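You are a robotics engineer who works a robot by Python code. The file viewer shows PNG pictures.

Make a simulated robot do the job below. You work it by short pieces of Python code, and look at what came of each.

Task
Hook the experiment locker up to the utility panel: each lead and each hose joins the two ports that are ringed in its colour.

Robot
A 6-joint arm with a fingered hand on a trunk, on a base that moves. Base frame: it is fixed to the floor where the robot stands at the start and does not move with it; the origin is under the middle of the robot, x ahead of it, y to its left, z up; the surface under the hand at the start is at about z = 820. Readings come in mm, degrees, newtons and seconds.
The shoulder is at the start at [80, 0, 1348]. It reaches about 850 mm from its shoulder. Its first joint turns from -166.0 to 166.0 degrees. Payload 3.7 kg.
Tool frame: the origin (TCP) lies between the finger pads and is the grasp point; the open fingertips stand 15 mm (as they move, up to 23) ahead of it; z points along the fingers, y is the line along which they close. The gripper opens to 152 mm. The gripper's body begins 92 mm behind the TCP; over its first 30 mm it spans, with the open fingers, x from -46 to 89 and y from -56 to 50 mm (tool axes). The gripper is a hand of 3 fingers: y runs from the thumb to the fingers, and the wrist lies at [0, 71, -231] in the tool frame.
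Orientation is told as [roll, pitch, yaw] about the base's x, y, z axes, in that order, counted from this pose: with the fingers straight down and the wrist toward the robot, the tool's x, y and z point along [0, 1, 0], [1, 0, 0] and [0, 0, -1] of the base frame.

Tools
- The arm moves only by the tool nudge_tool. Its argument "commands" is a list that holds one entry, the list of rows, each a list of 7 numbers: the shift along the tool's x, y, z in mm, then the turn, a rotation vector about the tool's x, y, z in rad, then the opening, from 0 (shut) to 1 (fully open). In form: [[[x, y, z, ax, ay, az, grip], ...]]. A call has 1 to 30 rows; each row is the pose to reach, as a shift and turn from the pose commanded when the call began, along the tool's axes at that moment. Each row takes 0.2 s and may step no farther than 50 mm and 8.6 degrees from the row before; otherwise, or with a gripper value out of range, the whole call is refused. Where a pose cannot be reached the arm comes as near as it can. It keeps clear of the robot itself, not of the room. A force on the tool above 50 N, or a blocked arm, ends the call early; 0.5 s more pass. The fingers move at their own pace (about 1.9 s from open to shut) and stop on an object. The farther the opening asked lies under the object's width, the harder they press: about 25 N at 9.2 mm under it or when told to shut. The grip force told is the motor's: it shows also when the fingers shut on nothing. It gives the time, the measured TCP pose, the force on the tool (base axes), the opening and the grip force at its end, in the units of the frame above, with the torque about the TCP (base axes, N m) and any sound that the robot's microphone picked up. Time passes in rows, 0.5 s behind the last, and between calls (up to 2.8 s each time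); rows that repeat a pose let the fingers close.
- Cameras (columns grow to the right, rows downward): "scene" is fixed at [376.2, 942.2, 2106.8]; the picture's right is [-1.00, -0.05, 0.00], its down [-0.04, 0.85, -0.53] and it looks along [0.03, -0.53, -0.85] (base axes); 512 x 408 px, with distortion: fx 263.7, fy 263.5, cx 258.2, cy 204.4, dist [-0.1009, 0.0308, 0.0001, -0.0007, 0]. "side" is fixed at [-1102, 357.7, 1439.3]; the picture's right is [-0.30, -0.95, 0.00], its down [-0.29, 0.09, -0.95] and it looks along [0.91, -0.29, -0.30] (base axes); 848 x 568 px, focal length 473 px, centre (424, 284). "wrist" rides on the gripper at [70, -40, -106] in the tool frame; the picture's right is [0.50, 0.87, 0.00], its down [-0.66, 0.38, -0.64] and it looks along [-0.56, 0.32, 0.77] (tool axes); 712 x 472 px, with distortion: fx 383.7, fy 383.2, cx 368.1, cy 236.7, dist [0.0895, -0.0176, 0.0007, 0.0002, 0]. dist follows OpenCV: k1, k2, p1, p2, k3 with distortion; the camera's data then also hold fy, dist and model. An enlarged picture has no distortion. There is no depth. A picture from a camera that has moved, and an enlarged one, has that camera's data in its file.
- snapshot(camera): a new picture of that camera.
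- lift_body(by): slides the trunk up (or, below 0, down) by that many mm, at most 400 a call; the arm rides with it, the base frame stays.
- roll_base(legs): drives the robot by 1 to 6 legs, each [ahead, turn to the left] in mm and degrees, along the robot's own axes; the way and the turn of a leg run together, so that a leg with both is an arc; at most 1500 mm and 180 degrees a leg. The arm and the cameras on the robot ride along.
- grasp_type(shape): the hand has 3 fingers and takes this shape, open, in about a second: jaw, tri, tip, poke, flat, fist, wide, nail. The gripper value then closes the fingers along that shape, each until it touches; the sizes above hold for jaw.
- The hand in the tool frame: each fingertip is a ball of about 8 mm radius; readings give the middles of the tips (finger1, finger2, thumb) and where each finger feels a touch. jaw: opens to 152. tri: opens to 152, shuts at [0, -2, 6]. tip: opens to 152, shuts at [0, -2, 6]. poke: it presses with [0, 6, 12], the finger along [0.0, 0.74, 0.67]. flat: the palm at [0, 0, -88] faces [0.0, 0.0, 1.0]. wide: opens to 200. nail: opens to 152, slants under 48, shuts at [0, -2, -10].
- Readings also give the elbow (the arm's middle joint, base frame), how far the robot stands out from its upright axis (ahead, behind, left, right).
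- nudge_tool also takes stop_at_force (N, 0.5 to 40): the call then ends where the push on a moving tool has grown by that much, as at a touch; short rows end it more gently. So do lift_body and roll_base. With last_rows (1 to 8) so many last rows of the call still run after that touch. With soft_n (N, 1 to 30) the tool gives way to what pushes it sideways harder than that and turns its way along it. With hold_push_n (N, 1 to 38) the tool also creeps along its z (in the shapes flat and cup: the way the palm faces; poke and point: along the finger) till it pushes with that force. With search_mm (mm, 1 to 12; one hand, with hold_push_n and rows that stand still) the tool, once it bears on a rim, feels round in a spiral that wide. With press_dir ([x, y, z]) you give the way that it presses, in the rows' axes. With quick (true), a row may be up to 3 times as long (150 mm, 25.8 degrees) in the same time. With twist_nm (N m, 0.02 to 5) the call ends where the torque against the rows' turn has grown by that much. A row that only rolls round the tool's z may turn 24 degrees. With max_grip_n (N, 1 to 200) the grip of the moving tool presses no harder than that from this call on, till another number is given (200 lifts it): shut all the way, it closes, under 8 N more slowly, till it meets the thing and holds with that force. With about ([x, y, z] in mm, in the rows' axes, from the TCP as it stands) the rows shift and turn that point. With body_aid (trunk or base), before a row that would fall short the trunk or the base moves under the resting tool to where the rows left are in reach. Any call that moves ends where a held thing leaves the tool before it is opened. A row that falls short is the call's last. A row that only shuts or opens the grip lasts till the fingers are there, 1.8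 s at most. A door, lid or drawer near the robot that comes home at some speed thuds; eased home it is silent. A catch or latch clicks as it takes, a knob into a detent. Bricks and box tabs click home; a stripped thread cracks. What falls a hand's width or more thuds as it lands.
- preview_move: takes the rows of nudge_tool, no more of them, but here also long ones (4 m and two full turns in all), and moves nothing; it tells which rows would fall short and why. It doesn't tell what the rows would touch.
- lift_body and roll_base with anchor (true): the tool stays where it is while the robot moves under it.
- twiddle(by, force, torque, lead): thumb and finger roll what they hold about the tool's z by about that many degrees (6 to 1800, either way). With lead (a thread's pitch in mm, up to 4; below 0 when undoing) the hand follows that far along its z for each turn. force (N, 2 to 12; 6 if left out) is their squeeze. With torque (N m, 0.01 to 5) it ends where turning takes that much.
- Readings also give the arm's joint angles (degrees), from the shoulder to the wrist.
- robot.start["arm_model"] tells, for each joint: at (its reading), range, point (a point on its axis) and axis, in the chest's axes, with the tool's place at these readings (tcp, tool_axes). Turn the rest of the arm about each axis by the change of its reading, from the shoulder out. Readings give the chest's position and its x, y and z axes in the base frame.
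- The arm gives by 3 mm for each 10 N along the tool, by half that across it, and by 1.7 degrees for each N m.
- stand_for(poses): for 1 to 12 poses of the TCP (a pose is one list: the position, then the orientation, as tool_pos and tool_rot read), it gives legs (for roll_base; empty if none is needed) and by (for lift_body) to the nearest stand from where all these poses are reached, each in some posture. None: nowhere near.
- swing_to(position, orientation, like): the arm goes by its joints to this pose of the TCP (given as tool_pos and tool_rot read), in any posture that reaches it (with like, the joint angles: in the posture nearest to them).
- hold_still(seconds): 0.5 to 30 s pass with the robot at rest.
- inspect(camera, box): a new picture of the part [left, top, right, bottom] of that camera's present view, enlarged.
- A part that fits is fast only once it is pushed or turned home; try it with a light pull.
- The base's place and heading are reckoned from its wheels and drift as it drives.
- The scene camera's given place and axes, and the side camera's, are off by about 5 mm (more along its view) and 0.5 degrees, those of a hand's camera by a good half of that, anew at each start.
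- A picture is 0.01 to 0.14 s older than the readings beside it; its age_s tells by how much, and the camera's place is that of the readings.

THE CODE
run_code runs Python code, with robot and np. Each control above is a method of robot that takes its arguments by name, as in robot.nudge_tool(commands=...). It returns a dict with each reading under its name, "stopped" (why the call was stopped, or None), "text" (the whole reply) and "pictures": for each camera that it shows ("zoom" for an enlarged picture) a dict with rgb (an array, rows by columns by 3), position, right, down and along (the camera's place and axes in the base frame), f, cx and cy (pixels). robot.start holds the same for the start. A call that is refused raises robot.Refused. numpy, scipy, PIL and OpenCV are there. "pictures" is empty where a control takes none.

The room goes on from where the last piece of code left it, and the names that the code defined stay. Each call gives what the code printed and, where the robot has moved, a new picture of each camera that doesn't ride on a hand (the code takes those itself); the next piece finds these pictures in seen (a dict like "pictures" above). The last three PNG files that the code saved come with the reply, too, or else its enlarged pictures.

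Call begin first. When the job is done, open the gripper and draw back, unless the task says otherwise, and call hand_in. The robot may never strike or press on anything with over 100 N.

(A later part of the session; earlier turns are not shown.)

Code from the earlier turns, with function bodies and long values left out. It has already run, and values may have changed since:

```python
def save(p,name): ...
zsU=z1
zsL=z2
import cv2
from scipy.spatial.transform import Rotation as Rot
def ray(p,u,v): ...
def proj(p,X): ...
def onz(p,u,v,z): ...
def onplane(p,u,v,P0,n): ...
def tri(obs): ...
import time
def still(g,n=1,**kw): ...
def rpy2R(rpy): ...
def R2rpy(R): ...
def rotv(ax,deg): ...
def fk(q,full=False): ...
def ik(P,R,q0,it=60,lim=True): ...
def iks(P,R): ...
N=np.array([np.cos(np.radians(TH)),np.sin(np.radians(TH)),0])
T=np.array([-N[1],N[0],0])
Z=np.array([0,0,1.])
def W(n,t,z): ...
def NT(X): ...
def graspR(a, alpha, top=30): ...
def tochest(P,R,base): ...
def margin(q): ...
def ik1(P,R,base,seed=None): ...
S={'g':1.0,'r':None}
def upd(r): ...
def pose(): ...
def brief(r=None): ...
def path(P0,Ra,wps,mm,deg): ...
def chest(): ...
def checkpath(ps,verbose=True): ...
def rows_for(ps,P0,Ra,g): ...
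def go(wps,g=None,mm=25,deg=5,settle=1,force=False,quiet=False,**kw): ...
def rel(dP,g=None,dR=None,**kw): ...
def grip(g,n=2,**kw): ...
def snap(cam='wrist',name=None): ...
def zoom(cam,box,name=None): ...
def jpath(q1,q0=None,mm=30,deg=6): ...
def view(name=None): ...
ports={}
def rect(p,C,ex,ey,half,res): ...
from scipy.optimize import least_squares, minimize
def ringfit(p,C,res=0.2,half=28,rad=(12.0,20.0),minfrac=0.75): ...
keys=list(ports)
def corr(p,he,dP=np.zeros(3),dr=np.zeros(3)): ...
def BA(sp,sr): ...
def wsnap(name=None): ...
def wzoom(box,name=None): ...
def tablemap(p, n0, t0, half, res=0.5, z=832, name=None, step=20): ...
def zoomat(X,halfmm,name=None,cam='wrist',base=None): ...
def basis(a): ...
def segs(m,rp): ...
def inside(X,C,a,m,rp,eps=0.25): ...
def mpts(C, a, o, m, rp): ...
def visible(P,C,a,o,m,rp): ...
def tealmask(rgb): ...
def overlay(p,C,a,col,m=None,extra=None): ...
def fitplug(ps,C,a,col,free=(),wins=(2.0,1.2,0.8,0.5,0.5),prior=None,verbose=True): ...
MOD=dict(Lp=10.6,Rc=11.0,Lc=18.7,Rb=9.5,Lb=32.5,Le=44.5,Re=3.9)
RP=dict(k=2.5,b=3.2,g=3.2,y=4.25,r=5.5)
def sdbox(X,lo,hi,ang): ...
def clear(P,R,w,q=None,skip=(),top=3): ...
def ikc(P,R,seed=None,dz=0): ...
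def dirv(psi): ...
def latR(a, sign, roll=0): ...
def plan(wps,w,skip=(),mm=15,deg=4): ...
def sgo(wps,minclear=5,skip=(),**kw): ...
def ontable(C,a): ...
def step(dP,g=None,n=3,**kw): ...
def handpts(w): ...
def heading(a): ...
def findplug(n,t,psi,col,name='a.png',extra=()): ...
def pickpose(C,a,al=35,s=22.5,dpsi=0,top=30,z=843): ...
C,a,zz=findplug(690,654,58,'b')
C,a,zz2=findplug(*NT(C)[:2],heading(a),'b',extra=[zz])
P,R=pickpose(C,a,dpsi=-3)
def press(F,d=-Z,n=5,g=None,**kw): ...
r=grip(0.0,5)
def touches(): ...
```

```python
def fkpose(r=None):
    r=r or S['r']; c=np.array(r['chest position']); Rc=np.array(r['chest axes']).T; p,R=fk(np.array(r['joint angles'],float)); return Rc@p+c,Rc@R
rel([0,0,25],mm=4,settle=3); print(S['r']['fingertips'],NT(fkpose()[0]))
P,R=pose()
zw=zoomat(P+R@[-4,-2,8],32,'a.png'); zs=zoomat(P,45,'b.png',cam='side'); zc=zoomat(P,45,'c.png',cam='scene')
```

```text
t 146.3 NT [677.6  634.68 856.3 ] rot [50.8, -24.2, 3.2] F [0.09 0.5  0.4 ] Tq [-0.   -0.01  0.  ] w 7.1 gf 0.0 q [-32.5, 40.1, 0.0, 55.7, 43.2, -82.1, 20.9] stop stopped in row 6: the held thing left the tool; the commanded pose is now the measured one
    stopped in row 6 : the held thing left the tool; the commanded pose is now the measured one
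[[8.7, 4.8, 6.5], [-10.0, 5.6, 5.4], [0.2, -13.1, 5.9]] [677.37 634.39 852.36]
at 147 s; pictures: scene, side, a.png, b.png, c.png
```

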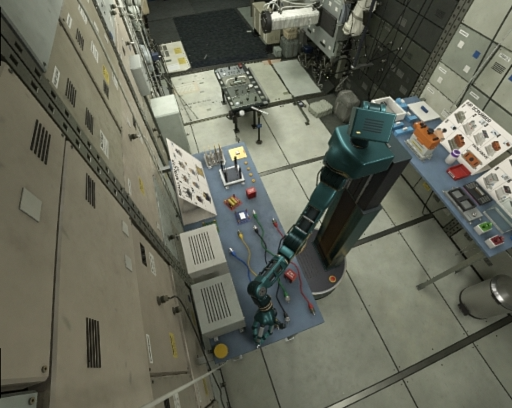

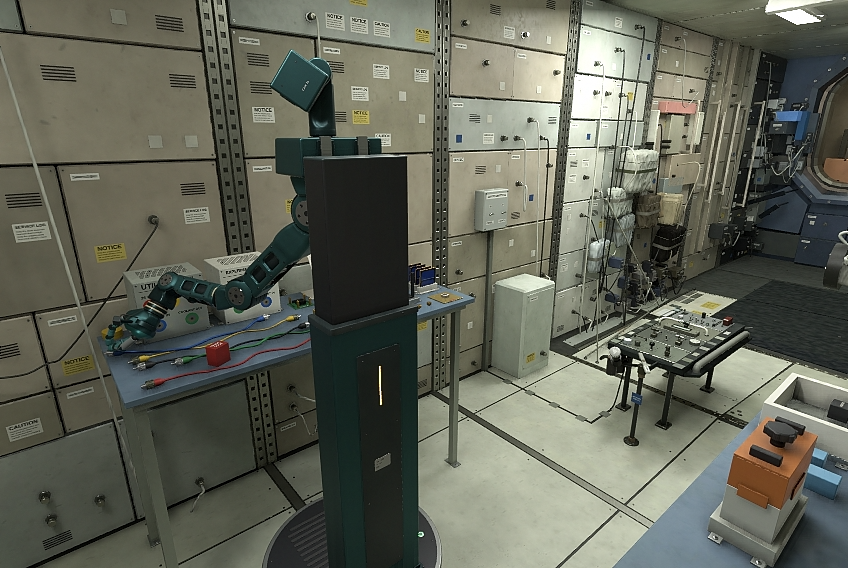

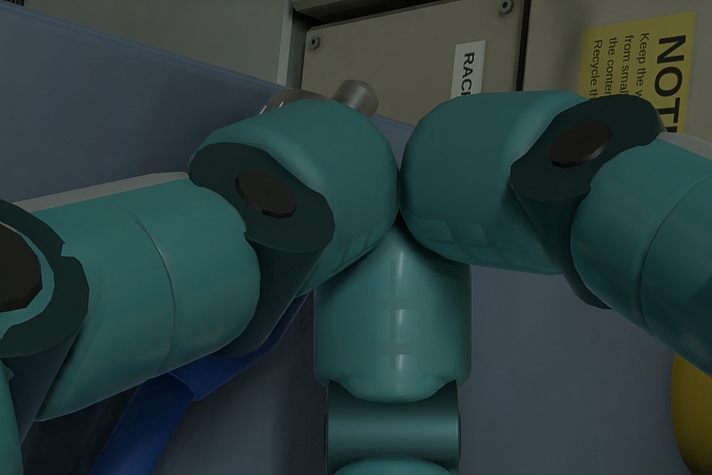

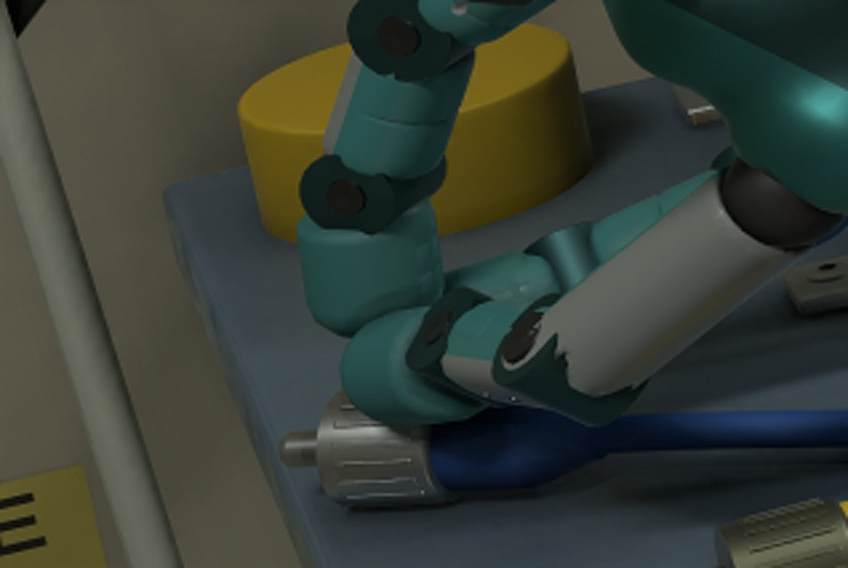

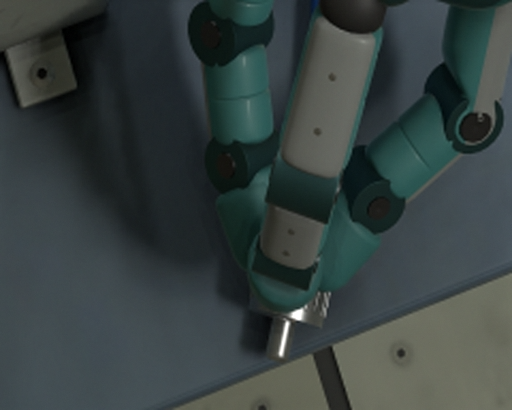

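```python
CAMT=np.array([69.8,-40.4,-106.6])
def cpose():
    p=snap('wrist'); P,R=pose(); return np.array(p['position'])-R@CAMT,R
rel([0,0,22],mm=8,quiet=True); grip(0.24)
P,R=pickpose(C,a,al=47,dpsi=-2,s=22)
sgo([(P+35*Z,R)],mm=10,deg=3,settle=2)
C,a,zz=findplug(*NT(C)[:2],heading(a),'b'); print(NT(cpose()[0]),NT(fkpose()[0]))
```

```text
t 149.3 NT [677.13 635.41 878.5 ] rot [50.8, -24.2, 3.2] F [-0.07  0.25  0.22] Tq [0.03 0.01 0.01] w 37.2 gf 0.0 q [-32.5, 40.3, 0.0, 60.2, 42.9, -85.4, 24.1] stop None
   tips [[22.4, 12.4, 5.7], [-23.0, 13.3, 6.4], [-0.2, -27.0, 5.2]]
path: rows 3 margin 22.6 err 0.0 end q [-34.  50.   0.  48.  39. -92.  29.]
  clearance [(8.6, 'U', 'f20', 2), (34.9, 'table', 'th2', 0), (75.4, 'puck', 'f21', 0)]
t 150.6 NT [679.95 634.38 878.1 ] rot [39.2, -20.0, 9.0] F [-0.42  0.62  0.26] Tq [-0.   -0.01  0.02] w 37.1 gf 0.0 q [-33.5, 50.2, 0.0, 46.9, 38.7, -91.8, 28.1] stop None
fit n 88 inl 0.9 C [686.49 654.48 830.5 ] a [0.531, 0.847, 0.011] {}
heading 57.9
[678.64 635.06 878.34] [679.41 634.78 875.07]
at 151 s; pictures: scene, side, a.png
```

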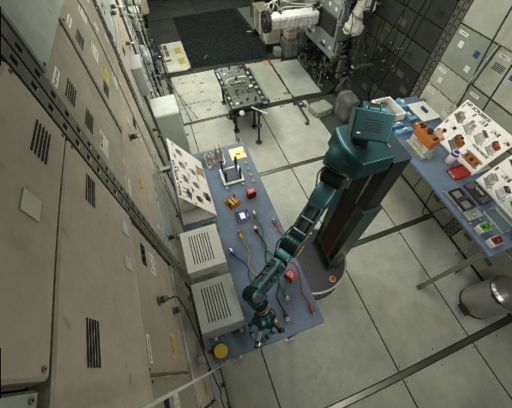

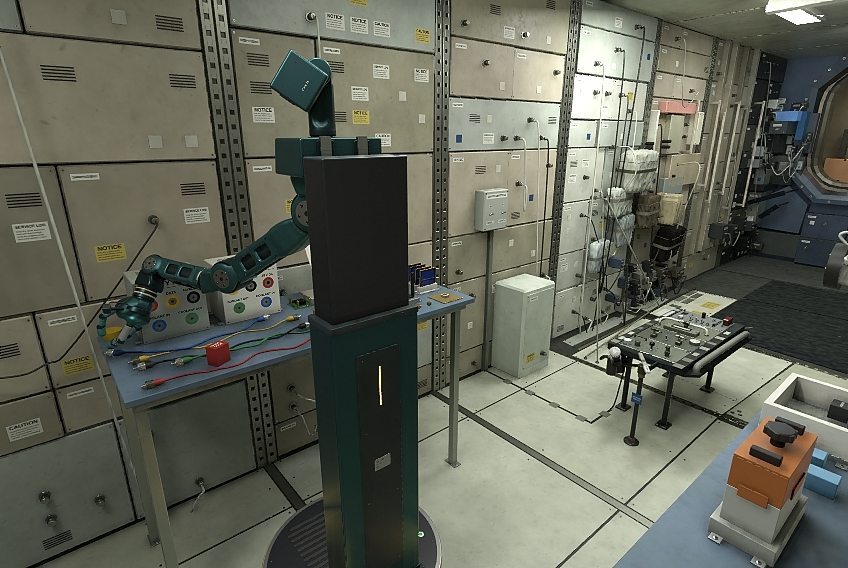

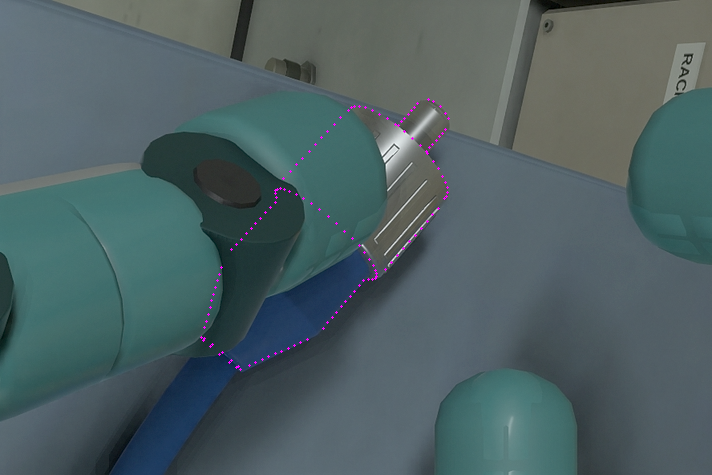

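```python
def state():
    Pc,R=cpose(); r=S['r']; print('   cam-pose',NT(Pc),'tips',r['fingertips'],'touch(world)',[None if t is None else NT(Pc+R@np.array(t)).round(1).tolist() for t in r.get('touch',[])])
grip(0.21)
P,R=pickpose(C,a,al=47,dpsi=-2,s=23.5)
go([(P+20*Z,R),(P+7*Z,R)],mm=6,settle=2); state()
r=press(4,n=10); state()
r=press(4,n=4); state()
wsnap('a.png'); zoom('side',[85,305,165,370],'b.png');
```

```text
t 151.6 NT [680.12 634.53 877.8 ] rot [38.7, -20.0, 9.0] F [ 0.08 -0.18  0.14] Tq [-0.03 -0.01 -0.04] w 32.8 gf 0.0 q [-33.6, 50.6, 0.0, 46.3, 38.4, -91.8, 28.3] stop None
   tips [[19.5, 11.1, 5.5], [-20.4, 10.5, 6.1], [-0.1, -23.9, 5.6]]
t 153.3 NT [672.74 636.54 850.  ] rot [39.3, -20.0, 10.6] F [ 0.03 -0.1  -0.09] Tq [0.   0.01 0.03] w 32.6 gf 0.1 q [-33.7, 50.0, 0.0, 41.2, 38.8, -88.1, 23.4] stop None
   cam-pose [673.62 635.46 850.06] tips [[19.8, 11.9, 5.7], [-21.3, 12.2, 6.4], [-0.1, -23.9, 5.6]] touch(world) []
t 155.7 NT [672.25 634.79 842.1 ] rot [39.3, -19.9, 10.6] F [-0.74  0.19  1.82] Tq [0.   0.14 0.03] w 32.3 gf 0.1 q [-33.6, 50.6, 0.0, 37.9, 39.1, -86.1, 21.7] stop None
    touch : [None, None, [-4.4, -24.9, 15.4]]
   cam-pose [672.35 635.18 841.82] tips [[19.8, 11.9, 5.7], [-21.3, 12.2, 6.4], [-0.1, -23.9, 5.6]] touch(world) [None, None, [655.6, 645.0, 819.5]]
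t 157.0 NT [672.42 635.48 844.  ] rot [39.3, -19.9, 10.5] F [-1.02 -0.46  4.39] Tq [0.04 0.06 0.02] w 30.9 gf 0.0 q [-33.6, 50.6, 0.0, 38.2, 39.0, -86.3, 21.8] stop None
    touch : [None, None, [-4.7, -25.7, 16.4]]
   cam-pose [673.58 634.1  843.22] tips [[19.8, 11.9, 5.7], [-21.3, 12.2, 6.4], [-0.4, -23.8, 6.8]] touch(world) [None, None, [656.5, 644.5, 819.7]]
at 157 s; pictures: scene, side, a.png, b.png
```

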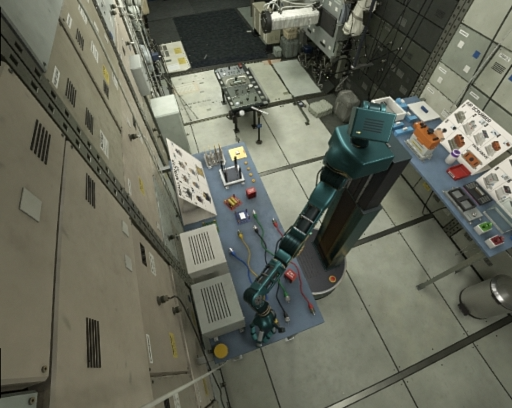

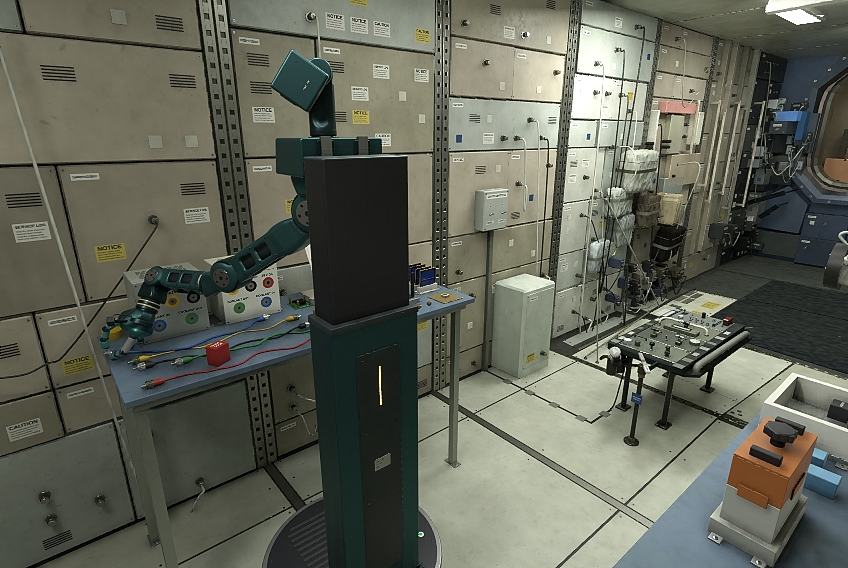

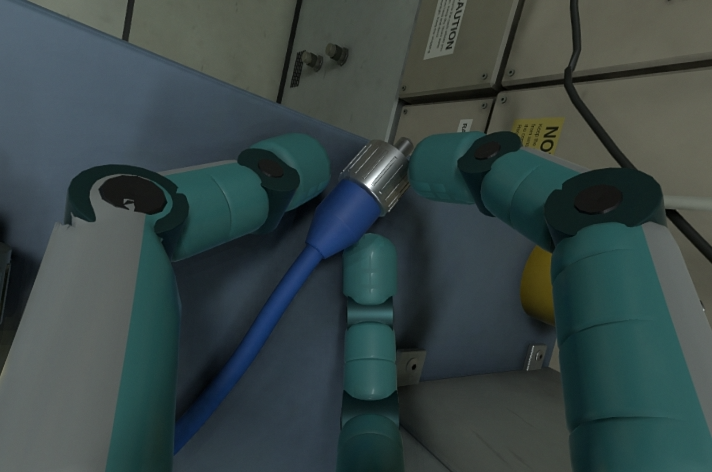

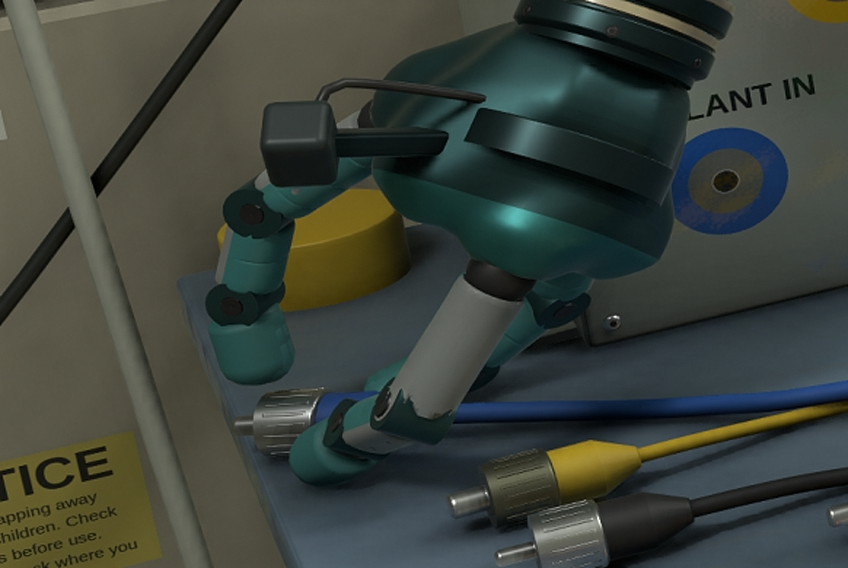

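```python
grip(0.165,3); state()
r=press(4,n=4); state()
grip(0.12,3); state()
r=press(3,n=4); state()
grip(0.085,3); state()
wsnap('a.png'); zoom('side',[85,305,165,370],'b.png');
```

```text
t 158.5 NT [672.3  634.13 840.8 ] rot [39.2, -20.1, 10.5] F [-0.58  0.04  2.9 ] Tq [ 0.04 -0.03 -0.01] w 27.0 gf 6.6 q [-33.6, 50.4, 0.0, 38.3, 38.9, -86.1, 21.7] stop None
    touch : [[12.5, 8.3, 13.7], [-13.5, 6.0, 3.5], [-3.3, -13.3, 5.7]]
   tips [[15.0, 8.3, 3.9], [-17.2, 9.9, 5.1], [-0.5, -19.8, 5.9]]
   cam-pose [672.45 635.81 842.18] tips [[15.0, 8.3, 3.9], [-17.2, 9.9, 5.1], [-0.5, -19.8, 5.9]] touch(world) [[684.7, 652.0, 842.5], [680.1, 625.8, 833.7], [662.6, 638.9, 831.5]]
t 159.8 NT [672.25 634.26 840.8 ] rot [39.4, -20.2, 10.5] F [-0.41 -0.54  3.5 ] Tq [ 0.09 -0.01  0.03] w 26.3 gf 2.8 q [-33.6, 50.5, 0.0, 37.9, 39.0, -85.8, 21.5] stop None
    touch : [[13.4, 8.2, 13.8], [-13.7, 5.4, 3.9], [-3.8, -15.2, 8.0]]
   cam-pose [673.49 634.16 841.06] tips [[15.0, 8.3, 3.9], [-18.0, 10.7, 5.1], [0.0, -19.9, 6.0]] touch(world) [[685.6, 651.2, 841.9], [680.8, 624.4, 831.9], [662.8, 638.5, 827.8]]
t 161.1 NT [672.94 636.24 844.8 ] rot [40.0, -20.4, 10.4] F [-0.31  1.1   6.21] Tq [ 0.17 -0.09  0.02] w 25.5 gf 20.2 q [-33.6, 50.5, 0.0, 38.3, 39.2, -85.8, 21.3] stop None
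    touch : [[6.3, 4.7, 9.9], [-12.7, 5.2, 3.9], [-3.1, -13.4, 5.3]]
   tips [[9.0, 4.9, 1.2], [-16.4, 9.2, 5.7], [-0.2, -17.8, 4.9]]
   cam-pose [673.6  635.98 844.19] tips [[9.0, 4.9, 1.2], [-16.4, 9.2, 5.7], [-0.2, -17.8, 4.9]] touch(world) [[681.4, 645.8, 842.5], [680.7, 627.1, 835.6], [663.6, 639.1, 833.8]]
t 162.4 NT [674.09 636.42 843.5 ] rot [39.5, -20.1, 10.5] F [-0.24  1.33  4.41] Tq [ 0.14 -0.06  0.05] w 24.4 gf 18.1 q [-33.6, 50.3, 0.0, 38.9, 39.0, -86.4, 21.9] stop None
    touch : [[5.9, 4.5, 10.0], [-12.9, 4.2, 3.2], [-3.0, -12.7, 5.3]]
   cam-pose [672.4  636.09 843.54] tips [[8.2, 4.9, 2.1], [-15.7, 8.9, 4.8], [-0.2, -17.8, 4.9]] touch(world) [[680.1, 645.7, 841.4], [678.3, 626.8, 835.0], [662.9, 639.1, 833.5]]
t 163.5 NT [674.13 636.51 843.9 ] rot [39.7, -20.1, 10.5] F [0.38 1.23 3.87] Tq [ 0.14 -0.02  0.02] w 24.4 gf 24.7 q [-33.6, 50.3, 0.0, 39.0, 39.0, -86.4, 21.9] stop None
    touch : [[6.4, 5.6, 9.5], [-13.3, 5.6, 4.0], [-3.3, -12.3, 4.2]]
   tips [[8.2, 4.9, 2.1], [-15.7, 8.9, 4.8], [0.3, -17.1, 4.7]]
   cam-pose [672.48 636.53 843.89] tips [[8.2, 4.9, 2.1], [-15.7, 8.9, 4.8], [0.3, -17.1, 4.7]] touch(world) [[680.9, 646.0, 842.8], [680.0, 627.2, 834.9], [663.0, 638.6, 834.6]]
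at 164 s; pictures: scene, side, a.png, b.png
```

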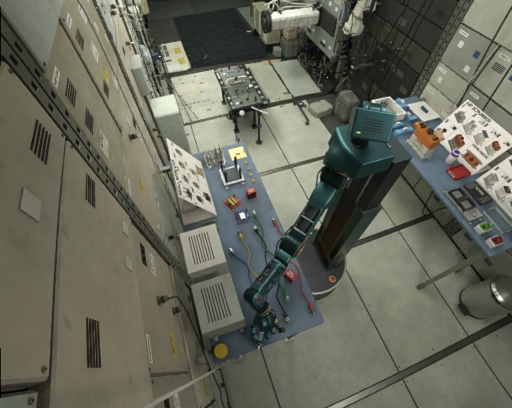

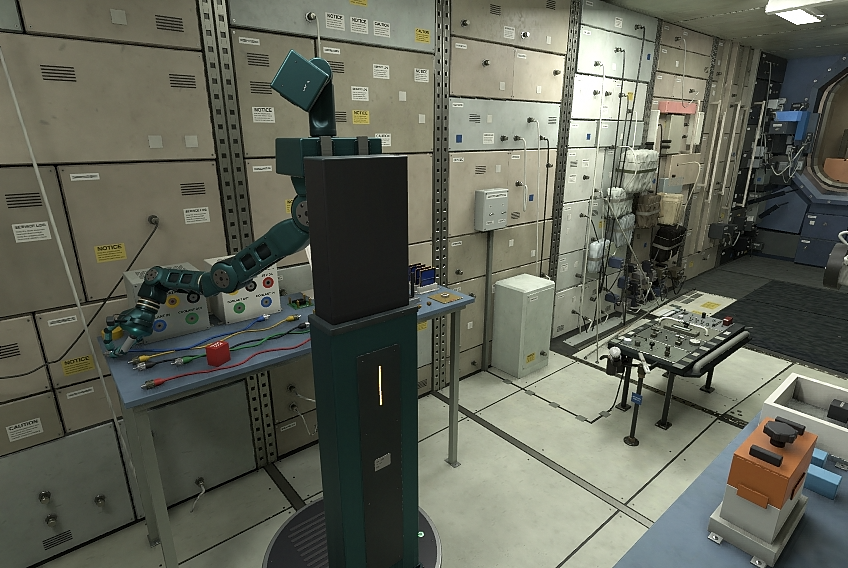

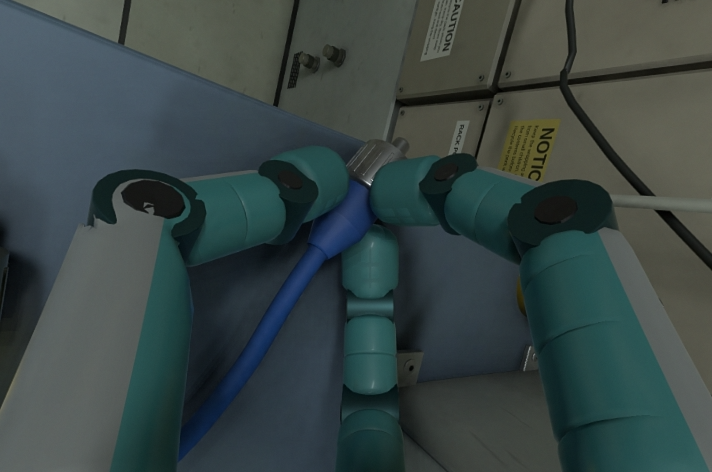

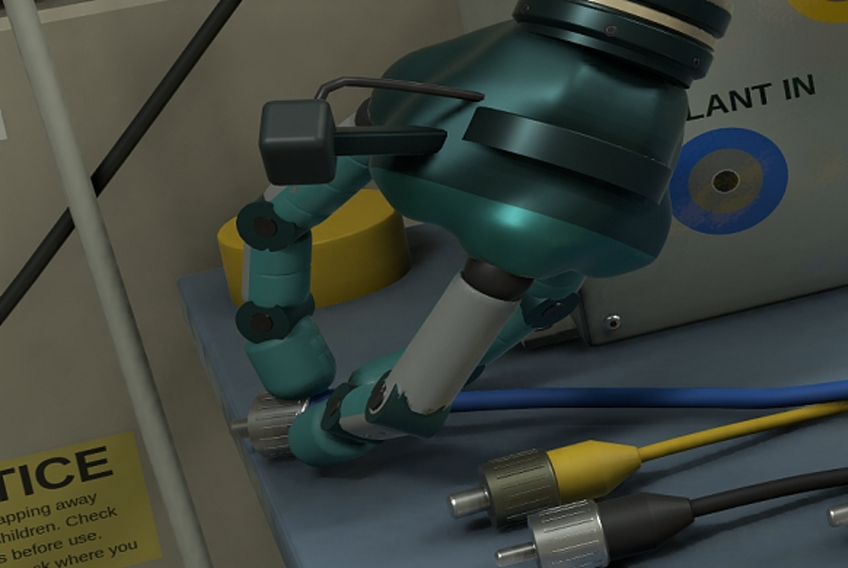

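```python
rel([0,0,8],mm=1.5,settle=2); state()
if not S['r']['stopped']:
    rel([0,0,22],mm=4,settle=3); state()
P,R=pose()
zw=zoomat(P+R@[-4,-2,8],32,'a.png'); zs=zoomat(P,45,'b.png',cam='side'); zc=zoomat(P,45,'c.png',cam='scene')
```

```text
t 165.6 NT [673.1  635.31 850.4 ] rot [39.1, -19.9, 10.6] F [ 0.11  0.05 -0.42] Tq [0.04 0.   0.02] w 24.4 gf 17.5 q [-33.6, 49.9, 0.0, 41.3, 38.8, -88.1, 23.4] stop None
    touch : [[7.2, 5.4, 9.2], [-12.5, 4.6, 3.1], [-2.4, -13.2, 5.2]]
   cam-pose [671.2  635.29 850.67] tips [[8.1, 5.0, 3.1], [-15.7, 8.9, 4.8], [0.4, -18.2, 4.7]] touch(world) [[679.3, 645.3, 850.1], [677.3, 626.1, 842.6], [661.2, 638.8, 841.0]]
t 167.9 NT [672.42 634.94 872.8 ] rot [39.1, -19.9, 10.6] F [ 0.16 -0.1  -0.51] Tq [-0.02 -0.    0.01] w 24.4 gf 17.3 q [-33.6, 49.3, 0.0, 47.3, 38.8, -92.3, 26.8] stop None
    touch : [[7.2, 5.5, 9.9], [-13.1, 5.4, 3.9], [-3.2, -12.5, 5.0]]
   cam-pose [673.8  635.31 872.57] tips [[8.1, 5.0, 3.1], [-15.7, 8.9, 4.8], [0.4, -18.2, 4.7]] touch(world) [[682.3, 645.7, 871.5], [681.0, 626.0, 863.8], [664.4, 637.9, 862.8]]
at 168 s; pictures: scene, side, a.png, b.png, c.png
```

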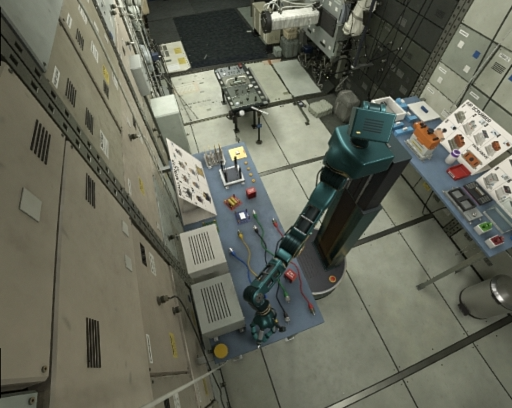

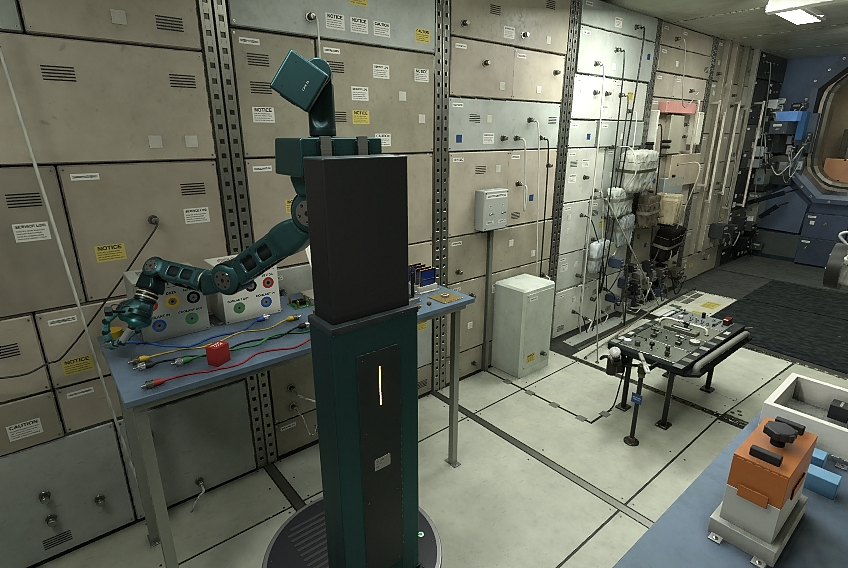

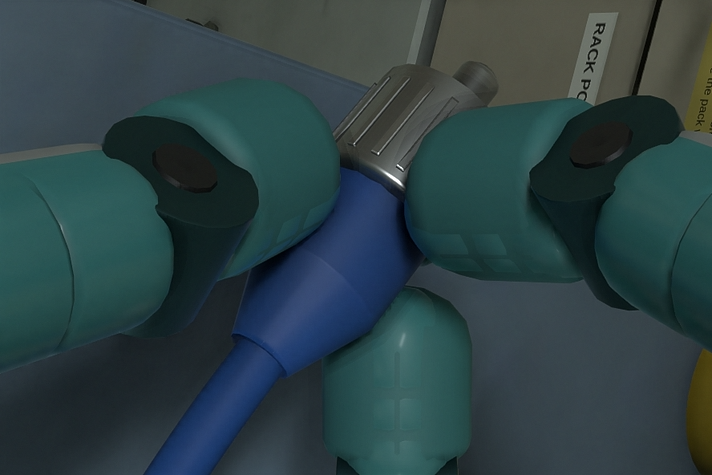

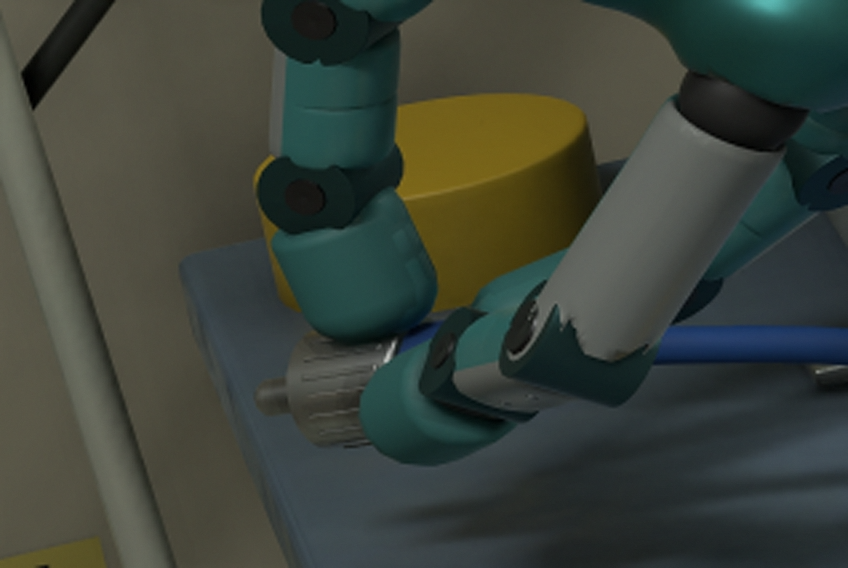

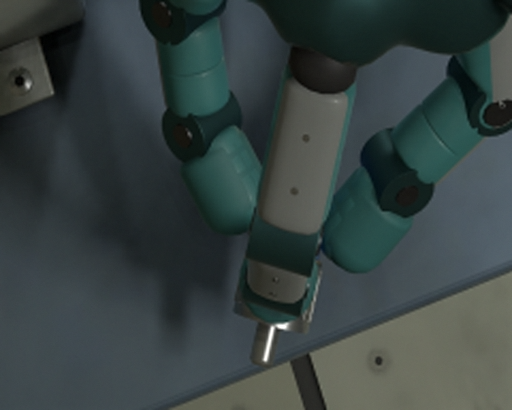

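```python
def init2(p,tip,end,X0):
    o,d1=ray(p,*tip); _,d2=ray(p,*end); L=MOD['Lp']+MOD['Le']; D=np.linalg.norm(X0-o)
    def f(x):
        A=o+d1*x[0];B=o+d2*x[1]; a=(A-B)/np.linalg.norm(A-B); return np.r_[np.linalg.norm(A-B)-L,np.cross(X0-A,a)*0.3]
    best=min((least_squares(f,[D+k,D-k]) for k in (20,-20)),key=lambda s:s.cost+(0 if s.x[0]>s.x[1] else 5))
    A=o+d1*best.x[0];B=o+d2*best.x[1]; a=(A-B)/np.linalg.norm(A-B); return A-MOD['Lp']*a,a
def pitch(a): return np.degrees(np.arcsin(a[2]))
Pc,R=cpose(); tc=np.array(S['r']['touch'],float); X0=Pc+R@tc[1:].mean(0)
C0,a0=init2(zw,(478,80),(262,352),X0); print(NT(C0),heading(a0),pitch(a0))
C,a,_=fitplug([zw],C0,a0,'b',wins=(1.5,1.0,0.6,0.4)); print(heading(a),pitch(a),R.T@(C-Pc),R.T@a)
overlay(zw,C,a,'b').save('a.png')
# side camera calibration
sobs=[]
for zs_ in (zsU,zsL):
    for k in keys:
        for dt in (0,):
            pass
print(proj(zsU,np.array([ports[k] for k in ('Ur','Uy','Uk','Ub','Ug')])))
print(proj(zsL,np.array([ports[k] for k in ('Ly','Lk','Lr','Lg','Lb')])))
```

```text
[688.41 655.23 858.19] 54.54924302862471 -9.372170741516742
fit n 59 inl 0.9 C [686.65 654.85 860.12] a [0.571, 0.803, -0.173] {}
54.590450887343394 -9.971710936517363 [ 7.58  3.97 25.08] [0.51 0.32 0.8 ]
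[[284.45 294.35]
 [431.68 265.86]
 [571.47 239.01]
 [343.22 427.81]
 [561.56 380.42]]
[[293.55 271.57]
 [422.09 246.6 ]
 [545.8  223.16]
 [339.41 402.09]
 [531.61 360.89]]
at 168 s; pictures: a.png
```

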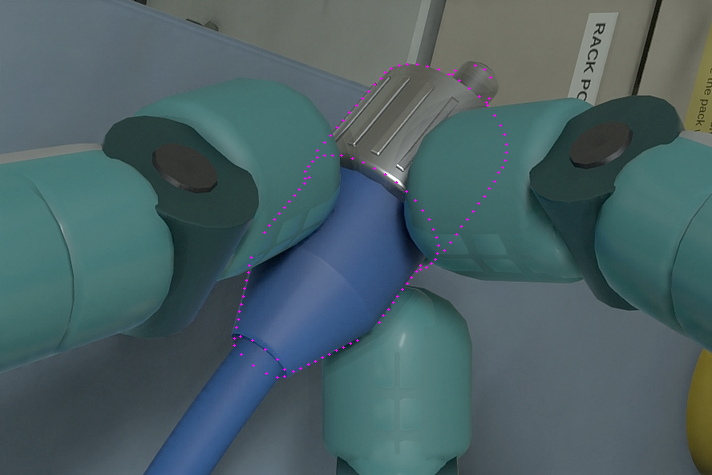

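```python
sm=[(zsU,'Ur',294,306),(zsU,'Uy',441,277),(zsU,'Uk',581,250),(zsU,'Ub',354,439),(zsU,'Ug',572,391),(zsL,'Ly',302,281),(zsL,'Lk',430,256),(zsL,'Lr',553,231),(zsL,'Lg',348,411),(zsL,'Lb',539,369)]
f=lambda x: np.r_[np.ravel([proj(corr(p,x),ports[k])[0]-[u,v] for p,k,u,v in sm])/0.8,x[:3]/12,x[3:]/0.7]
s=least_squares(f,np.zeros(6)); HS=s.x; print(HS,np.abs(s.fun[:20]).max())
def szoom(X,half,name=None):
    p=corr(snap('side'),HS); uv=proj(p,X)[0]; h=p['f']*half/((X-p['position'])@p['along']); hx=h*848/568
    return corr(zoom('side',[uv[0]-hx,uv[1]-h,uv[0]+hx,uv[1]+h],name),HS)
G={'C':R.T@(C-Pc),'a':R.T@a,'col':'b'}
NP=dirv(0.1)
def toolfor(Cw,aw,roll=0,G_=None):
    # tool pose that puts the held plug's collar front at Cw, pointing along aw; finger 1 on top, rolled by roll
    g=G_ or G; at=g['a']/np.linalg.norm(g['a']); e1=np.array([np.cos(np.radians(30)),np.sin(np.radians(30)),0]); ut=e1-at*(e1@at); ut/=np.linalg.norm(ut)
    uw=Z-aw*(aw@Z); uw/=np.linalg.norm(uw); uw=rotv(aw,roll)@uw
    R=np.stack([aw,uw,np.cross(aw,uw)],1)@np.stack([at,ut,np.cross(at,ut)],1).T
    return Cw-R@g['C'],R
P1,R1=toolfor(W(665,600,885),dirv(35)); P2,R2=toolfor(ports['Ub']-45*NP+4*Z,NP)
plan([(P1,R1),(P2,R2)],20)
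Pf,Rf=toolfor(ports['Ub'],NP); q,e=ikc(Pf,Rf); print(q,e,clear(Pf,Rf,8,q))
```

```text
[-3.39 -1.38 -2.97 -0.    0.02  0.3 ] 0.9802463125021177
path: rows 15 margin 20.9 err 0.0 end q [-41.  17.   0. 104.  11. -78.  84.]
  clearance [(21.7, 'U', 'f20', 0), (36.1, 'table', 'th2', 0), (81.4, 'cube', 'arm', 7), (88.2, 'puck', 'f21', 0)]
[-36.92  22.33   0.    95.11  13.67 -74.51  80.01] 0.014403074818992473 [(0.0, 'U', 'f11'), (42.1, 'table', 'f21'), (78.3, 'cube', 'arm')]
at 168 s; pictures: none, as the robot has not moved
```

```python
go([(P1,R1),(P2,R2)],mm=10,deg=3,settle=3); state()
def look(ref=None,half=36,fit=True,side=True,wins=(1.5,1.0,0.6,0.4),names=('a.png','b.png')):
    P,R=pose(); zw=zoomat(P+R@(G['C']-14*G['a']),half)
    p0=snap('wrist'); Pc=np.array(p0['position'])-R@CAMT
    C,a=Pc+R@G['C'],R@G['a']
    if fit:
        C,a,_=fitplug([zw],C,a,G['col'],wins=wins,verbose=False,prior=lambda C2,a2:np.r_[(C2-C)*0.15,(a2-a)*5]); dC=R.T@(C-Pc)-G['C']; da=np.degrees(np.arccos(min(1,(R.T@a)@G['a'])))
        G['C'],G['a']=R.T@(C-Pc),R.T@a; print('   in hand',G['C'],G['a'].round(3),'changed',dC,'%.1f deg'%da)
    tip=C+MOD['Lp']*a; ex=None
    if ref is not None:
        th=np.linspace(0,2*np.pi,24,endpoint=False)[:,None]; ex=np.vstack([ports[ref]+r_*(np.cos(th)*T+np.sin(th)*Z) for r_ in (12,20)]+[ports[ref][None]])
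        print('   tip-port (n,t,z)',NT(tip-ports[ref]),'collar gap %.1f'%((ports[ref]-C)@NP),'heading %.1f pitch %.1f'%(heading(a),pitch(a)))
    overlay(zw,C,a,G['col'],extra=ex).save(names[0])
    if side: zs=szoom(C-10*a,45); overlay(zs,C,a,G['col'],extra=ex).save(names[1])
    return C,a,zw
C,a,zw=look('Ub'); zoomat(C,60,'c.png',cam='scene');
```

```text
t 173.0 NT [638.47 505.   884.6 ] rot [49.5, -22.6, -47.6] F [ 0.14 -0.09 -0.28] Tq [-0.01 -0.01  0.  ] w 24.4 gf 17.5 q [-40.7, 16.8, 0.0, 103.6, 11.1, -76.7, 84.0] stop None
    touch : [[3.0, 1.8, 7.9], [-13.4, 5.4, 3.8], [-3.0, -12.6, 4.6]]
   cam-pose [640.23 504.22 886.71] tips [[7.0, 4.3, 0.2], [-15.7, 8.9, 4.8], [0.2, -17.2, 4.9]] touch(world) [[648.6, 504.4, 884.8], [638.2, 493.0, 877.1], [638.3, 513.8, 877.0]]
   in hand [ 4.4   3.28 26.89] [0.45 0.3  0.84] changed [-3.18 -0.69  1.81] 4.3 deg
   tip-port (n,t,z) [-33.38  -1.85   0.8 ] collar gap 44.0 heading -0.8 pitch -4.1
at 173 s; pictures: scene, side, a.png, b.png, c.png
```

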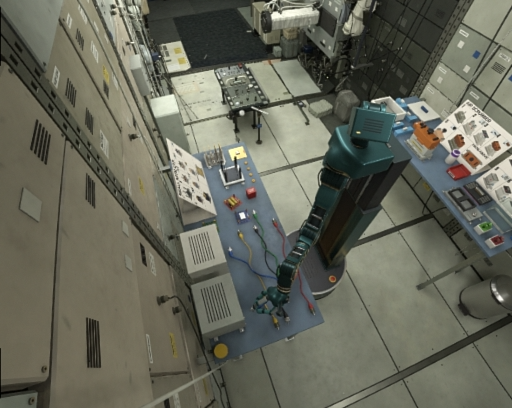

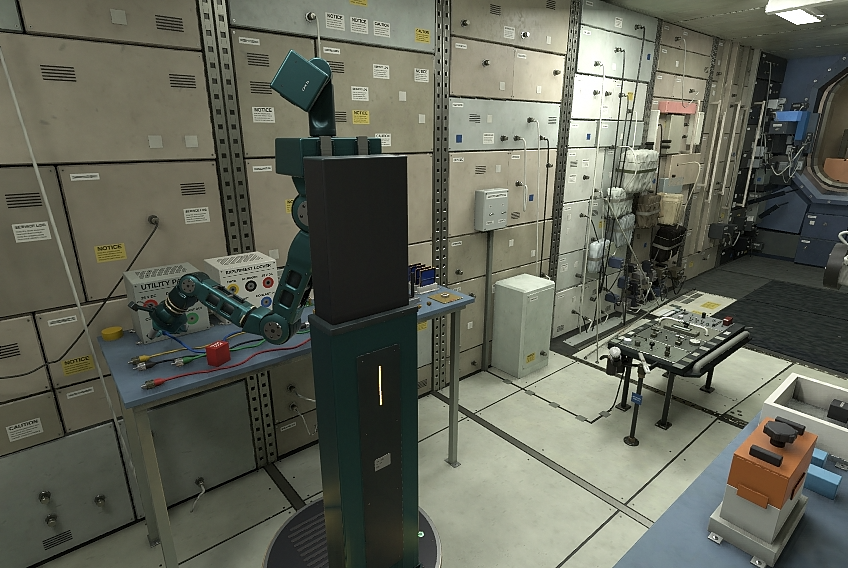

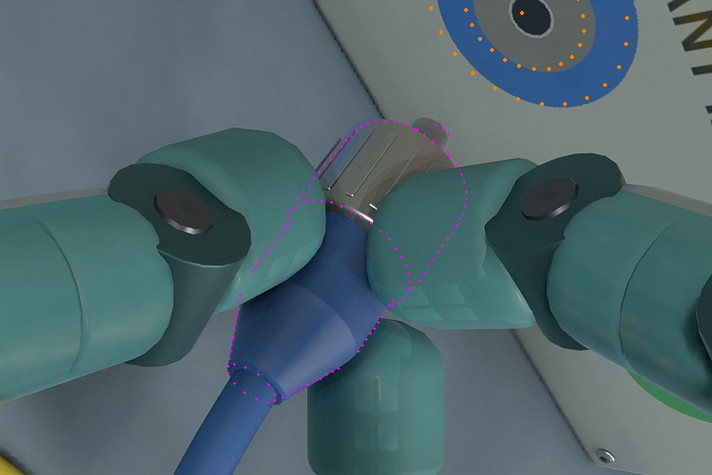

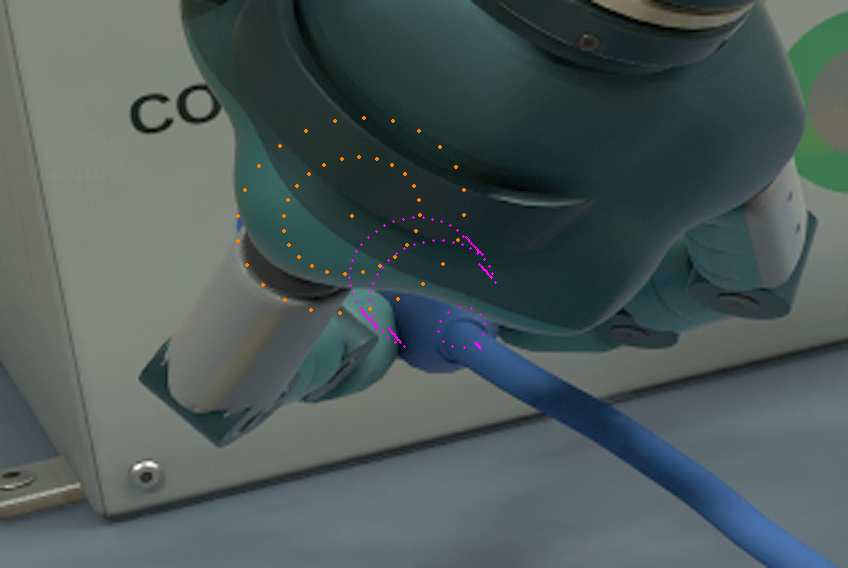

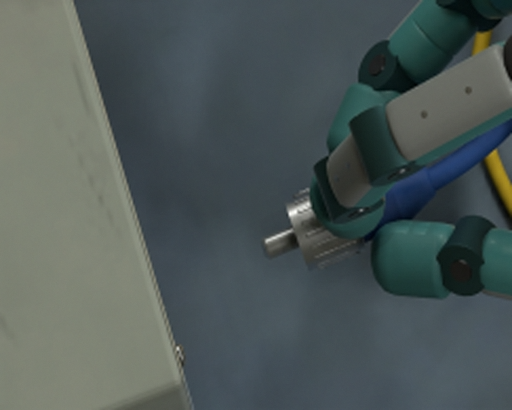

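```python
_f=np.linspace(0.08,0.92,14)
def mpts(C,a,o,m,rp):
    d=o-C; so=-d@a; u=d+so*a; D=np.linalg.norm(u); u=u/D; v=np.array([a[1]*u[2]-a[2]*u[1],a[2]*u[0]-a[0]*u[2],a[0]*u[1]-a[1]*u[0]]); P=[];Tn=[]
    for s0,r0,s1,r1 in segs(m,rp):
        k=(r1-r0)/(s1-s0); c=min(1,max(-1,(r0+k*(so-s0))/D)); s=(s0+_f*(s1-s0))[:,None]
        for sg in (1,-1):
            e=c*u+sg*np.sqrt(1-c*c)*v; P.append(C-s*a+(r0+k*(s-s0))*e); Tn.append(np.tile(-a+k*e,(len(_f),1)))
    for s,r,n in ((-m['Lp']+0.3,rp*0.92,24),(0.15,m['Rc']-0.1,60),(m['Lc']+0.1,m['Rb']+0.1,60),(m['Le'],m['Re'],16)):
        th=np.linspace(0,2*np.pi,n,endpoint=False)[:,None]; P.append(C-s*a+r*(np.cos(th)*u+np.sin(th)*v)); Tn.append(-np.sin(th)*u+np.cos(th)*v)
    return np.vstack(P),np.vstack(Tn)
def edgemaps(p,sig):
    im=np.sqrt(np.asarray(p['rgb'],np.float32)); im=cv2.GaussianBlur(im,(0,0),1.0)
    gx=cv2.Sobel(im,cv2.CV_32F,1,0,ksize=3)/8; gy=cv2.Sobel(im,cv2.CV_32F,0,1,ksize=3)/8
    def cc(g): m=g.mean(2,keepdims=True); return m+2.5*(g-m)
    gx,gy=cc(gx),cc(gy)
    J=np.stack([(gx*gx).sum(2),(gx*gy).sum(2),(gy*gy).sum(2)],-1); tr=J[...,0]+J[...,2]+1e-9
    J=J/tr[...,None]*(tr/(tr+0.15**2))[...,None]; J[tealmask(p['rgb'])]=0
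    return [cv2.GaussianBlur(J,(0,0),s) for s in sig]
def score(p,J,C,a,rp,vis=None):
    P,Tn=mpts(C,a,p['position'],MOD,rp)
    if vis is not None: P,Tn=P[vis],Tn[vis]
    uv=proj(p,P); tg=proj(p,P+0.1*Tn)-uv; tg/=np.linalg.norm(tg,axis=1)[:,None]+1e-9; nx,ny=-tg[:,1],tg[:,0]
    j=cv2.remap(J,uv[None,:,0].astype(np.float32),uv[None,:,1].astype(np.float32),cv2.INTER_LINEAR)[0]
    return (j[:,0]*nx*nx+2*j[:,1]*nx*ny+j[:,2]*ny*ny-1.0*(j[:,0]*ny*ny-2*j[:,1]*nx*ny+j[:,2]*nx*nx)*0.5).sum()
def robustfit(p,C,a,col,X0=None,sp=2.0,sa=4.0,n=1500,keep=6,verbose=True,pen=None):
    rng=np.random.default_rng(0); sc=p['f']/((C-p['position'])@p['along']); Js=edgemaps(p,[0.6*sc,0.2*sc]); rp=RP[col]
    u,v=basis(a); M=C-22*a
    def un(x):
        a2=a+x[3]/22*u+x[4]/22*v; a2/=np.linalg.norm(a2); return M+x[:3]+22*a2,a2
    def getvis(x): C2,a2=un(x); return visible(mpts(C2,a2,p['position'],MOD,rp)[0],C2,a2,p['position'],MOD,rp)
    def cost(x,J,vis):
        C2,a2=un(x); c=-score(p,J,C2,a2,rp,vis)
        if X0 is not None: c+=1.0*(np.cross(X0-C2,a2)**2).sum()/1.5**2
        if pen is not None: c+=pen(C2,a2)
        return c
    vis=getvis(np.zeros(5)); xs=rng.normal(size=(n,5))*np.r_[[sp]*3,[np.radians(sa)*22]*2]; xs[0]=0
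    cs=np.array([cost(x,Js[0],vis) for x in xs]); out=[]
    for x in xs[np.argsort(cs)[:keep]]:
        for J,st in zip(Js,(0.8,0.3)):
            vis=getvis(x); r=minimize(cost,x,args=(J,vis),method='Nelder-Mead',options=dict(initial_simplex=np.vstack([x,x+st*np.eye(5)]),xatol=0.02,fatol=0.02,maxfev=350)); x=r.x
        out.append((r.fun,x))
    out.sort(key=lambda t:t[0])
    if verbose:
        for c,x in out[:3]: C2,a2=un(x); print('   cand %.1f'%c,NT(C2),'hd %.1f pitch %.1f'%(heading(a2),pitch(a2)))
    return un(out[0][1])
t0=time.time(); Pc,R=cpose(); tc=np.array(S['r']['touch'],float); X0=Pc+R@tc[1:].mean(0)
C,a=robustfit(zw,C,a,'b',X0); print(time.time()-t0)
C_,a_=robustfit(zw,C,a,'b',None)
overlay(zw,C,a,'b').save('a.png')
pw=wsnap(); o=ringfit(pw,ports['Ub']); print(o); Hh=onplane(pw,*o[0],ports['Ub'],NP); print(NT(Hh-ports['Ub']), pw['position']-zw['position'])
zc=zoomat(C,60,cam='scene'); overlay(zc,C,a,'b').save('b.png')
```

```text
cand -61.7 [665.71 505.01 873.77] hd 1.7 pitch -3.7
   cand -61.7 [665.65 505.07 873.86] hd 1.7 pitch -3.7
   cand -61.7 [665.67 505.05 873.81] hd 1.7 pitch -3.7
3.575309991836548
   cand -63.2 [666.12 504.77 873.37] hd 1.8 pitch -3.1
   cand -63.2 [666.12 504.76 873.35] hd 1.8 pitch -3.1
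   cand -63.2 [666.21 504.72 873.27] hd 1.9 pitch -3.0
(array([435.22,  96.67]), array([12.05, 19.92]), np.float64(1.0))
[ 0.   -0.65  1.69] [0. 0. 0.]
at 173 s; pictures: a.png, b.png
```

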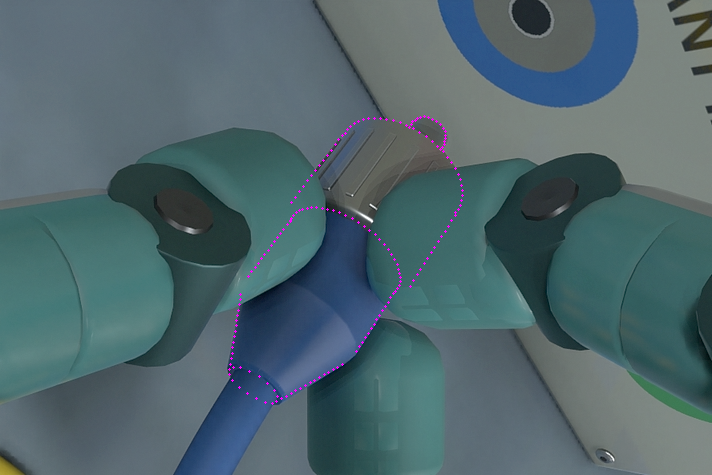

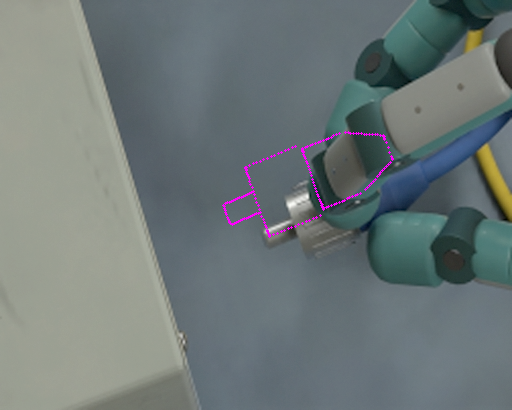

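```python
def measure(ref,half=36,sp=1.5,sa=3.0,name='a.png',usetouch=True):
    P,R=pose(); pw=wsnap(); Pc=np.array(snap('wrist')['position'])-R@CAMT
    zw=zoomat(Pc+R@(G['C']-12*G['a']),half,base=pw)
    tc=S['r'].get('touch'); X0=None
    if usetouch and tc and tc[1] is not None and tc[2] is not None: X0=Pc+R@np.mean(tc[1:],0)
    C,a=robustfit(zw,Pc+R@G['C'],R@G['a'],G['col'],X0,sp=sp,sa=sa,n=600,keep=4,verbose=False)
    dC=R.T@(C-Pc)-G['C']; da=np.degrees(np.arccos(min(1,(R.T@a)@G['a']))); G['C'],G['a']=R.T@(C-Pc),R.T@a
    print('   in hand',G['C'],G['a'].round(3),'changed',dC,'%.1f deg'%da,'heading %.1f pitch %.1f'%(heading(a),pitch(a)))
    ex=None;H=None
    if ref is not None:
        o=ringfit(pw,ports[ref],minfrac=0.4)
        if o is None: print('   ring not found'); H=ports[ref]
        else:
            H=onplane(pw,*o[0],ports[ref],NP); print('   ring off',NT(H-ports[ref]),'radii',o[1],'frac %.2f'%o[2])
        th=np.linspace(0,2*np.pi,24,endpoint=False)[:,None]; ex=np.vstack([H+r_*(np.cos(th)*T+np.sin(th)*Z) for r_ in (12,20)]+[H[None]])
        print('   tip-hole (n,t,z)',NT(C+MOD['Lp']*a-H),'collar gap %.1f'%((H-C)@NP))
    overlay(zw,C,a,G['col'],extra=ex).save(name)
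    G.update(Cw=C,aw=a,H=H,Pc=Pc,zw=zw); return C,a,H
def align(gap,**kw):
    C,a,H,Pc=G['Cw'],G['aw'],G['H'],G['Pc']; ax=np.cross(a,NP); dR=Rot.from_rotvec(ax/max(1e-9,np.linalg.norm(ax))*np.arcsin(np.linalg.norm(ax))).as_matrix()
    Pn=(H-gap*NP)+dR@(Pc-C); return rel(Pn-Pc,dR=dR,mm=5,deg=1.5,settle=3,**kw)
measure('Ub'); align(20); measure('Ub'); align(13.5); measure('Ub'); zoomat(G['Cw'],45,'b.png',cam='scene');
```

```text
in hand [ 4.27  2.48 28.03] [0.47 0.27 0.84] changed [-0.13 -0.8   1.14] 2.5 deg heading 1.7 pitch -3.9
   ring off [ 0.   -0.64  1.69] radii [12.05 19.92] frac 1.00
   tip-hole (n,t,z) [-32.79  -0.07  -1.93] collar gap 43.4
t 175.1 NT [661.51 505.72 883.6 ] rot [53.5, -23.9, -51.0] F [ 0.05 -0.01 -0.16] Tq [ 0.03 -0.03  0.02] w 24.5 gf 18.0 q [-40.6, 17.9, 0.0, 99.2, 8.3, -70.3, 83.0] stop None
    touch : [[2.7, 3.8, 7.2], [-13.2, 4.7, 4.1], [-3.4, -13.3, 5.1]]
   in hand [ 3.81  3.24 28.96] [0.46 0.29 0.84] changed [-0.47  0.75  0.93] 1.6 deg heading -1.7 pitch 0.3
   ring off [ 0.   -0.47  0.55] radii [12.05 19.9 ] frac 0.81
   tip-hole (n,t,z) [-8.68 -1.41 -0.91] collar gap 19.3
t 176.6 NT [667.8  507.38 885.2 ] rot [53.4, -23.8, -49.1] F [-0.09  0.05 -0.43] Tq [0.01 0.01 0.03] w 24.4 gf 17.1 q [-39.1, 18.4, 0.0, 98.6, 11.0, -70.9, 80.0] stop None
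    touch : [[3.0, 3.0, 8.3], [-13.2, 4.9, 4.2], [-3.0, -13.3, 4.5]]
   in hand [ 4.44  2.68 27.74] [0.48 0.29 0.83] changed [ 0.63 -0.56 -1.22] 1.3 deg heading 1.2 pitch 1.0
   ring off [ 0.   -0.44  0.97] radii [11.93 19.71] frac 0.67
   tip-hole (n,t,z) [-2.64  0.09 -0.07] collar gap 13.2
at 177 s; pictures: scene, side, a.png, b.png
```

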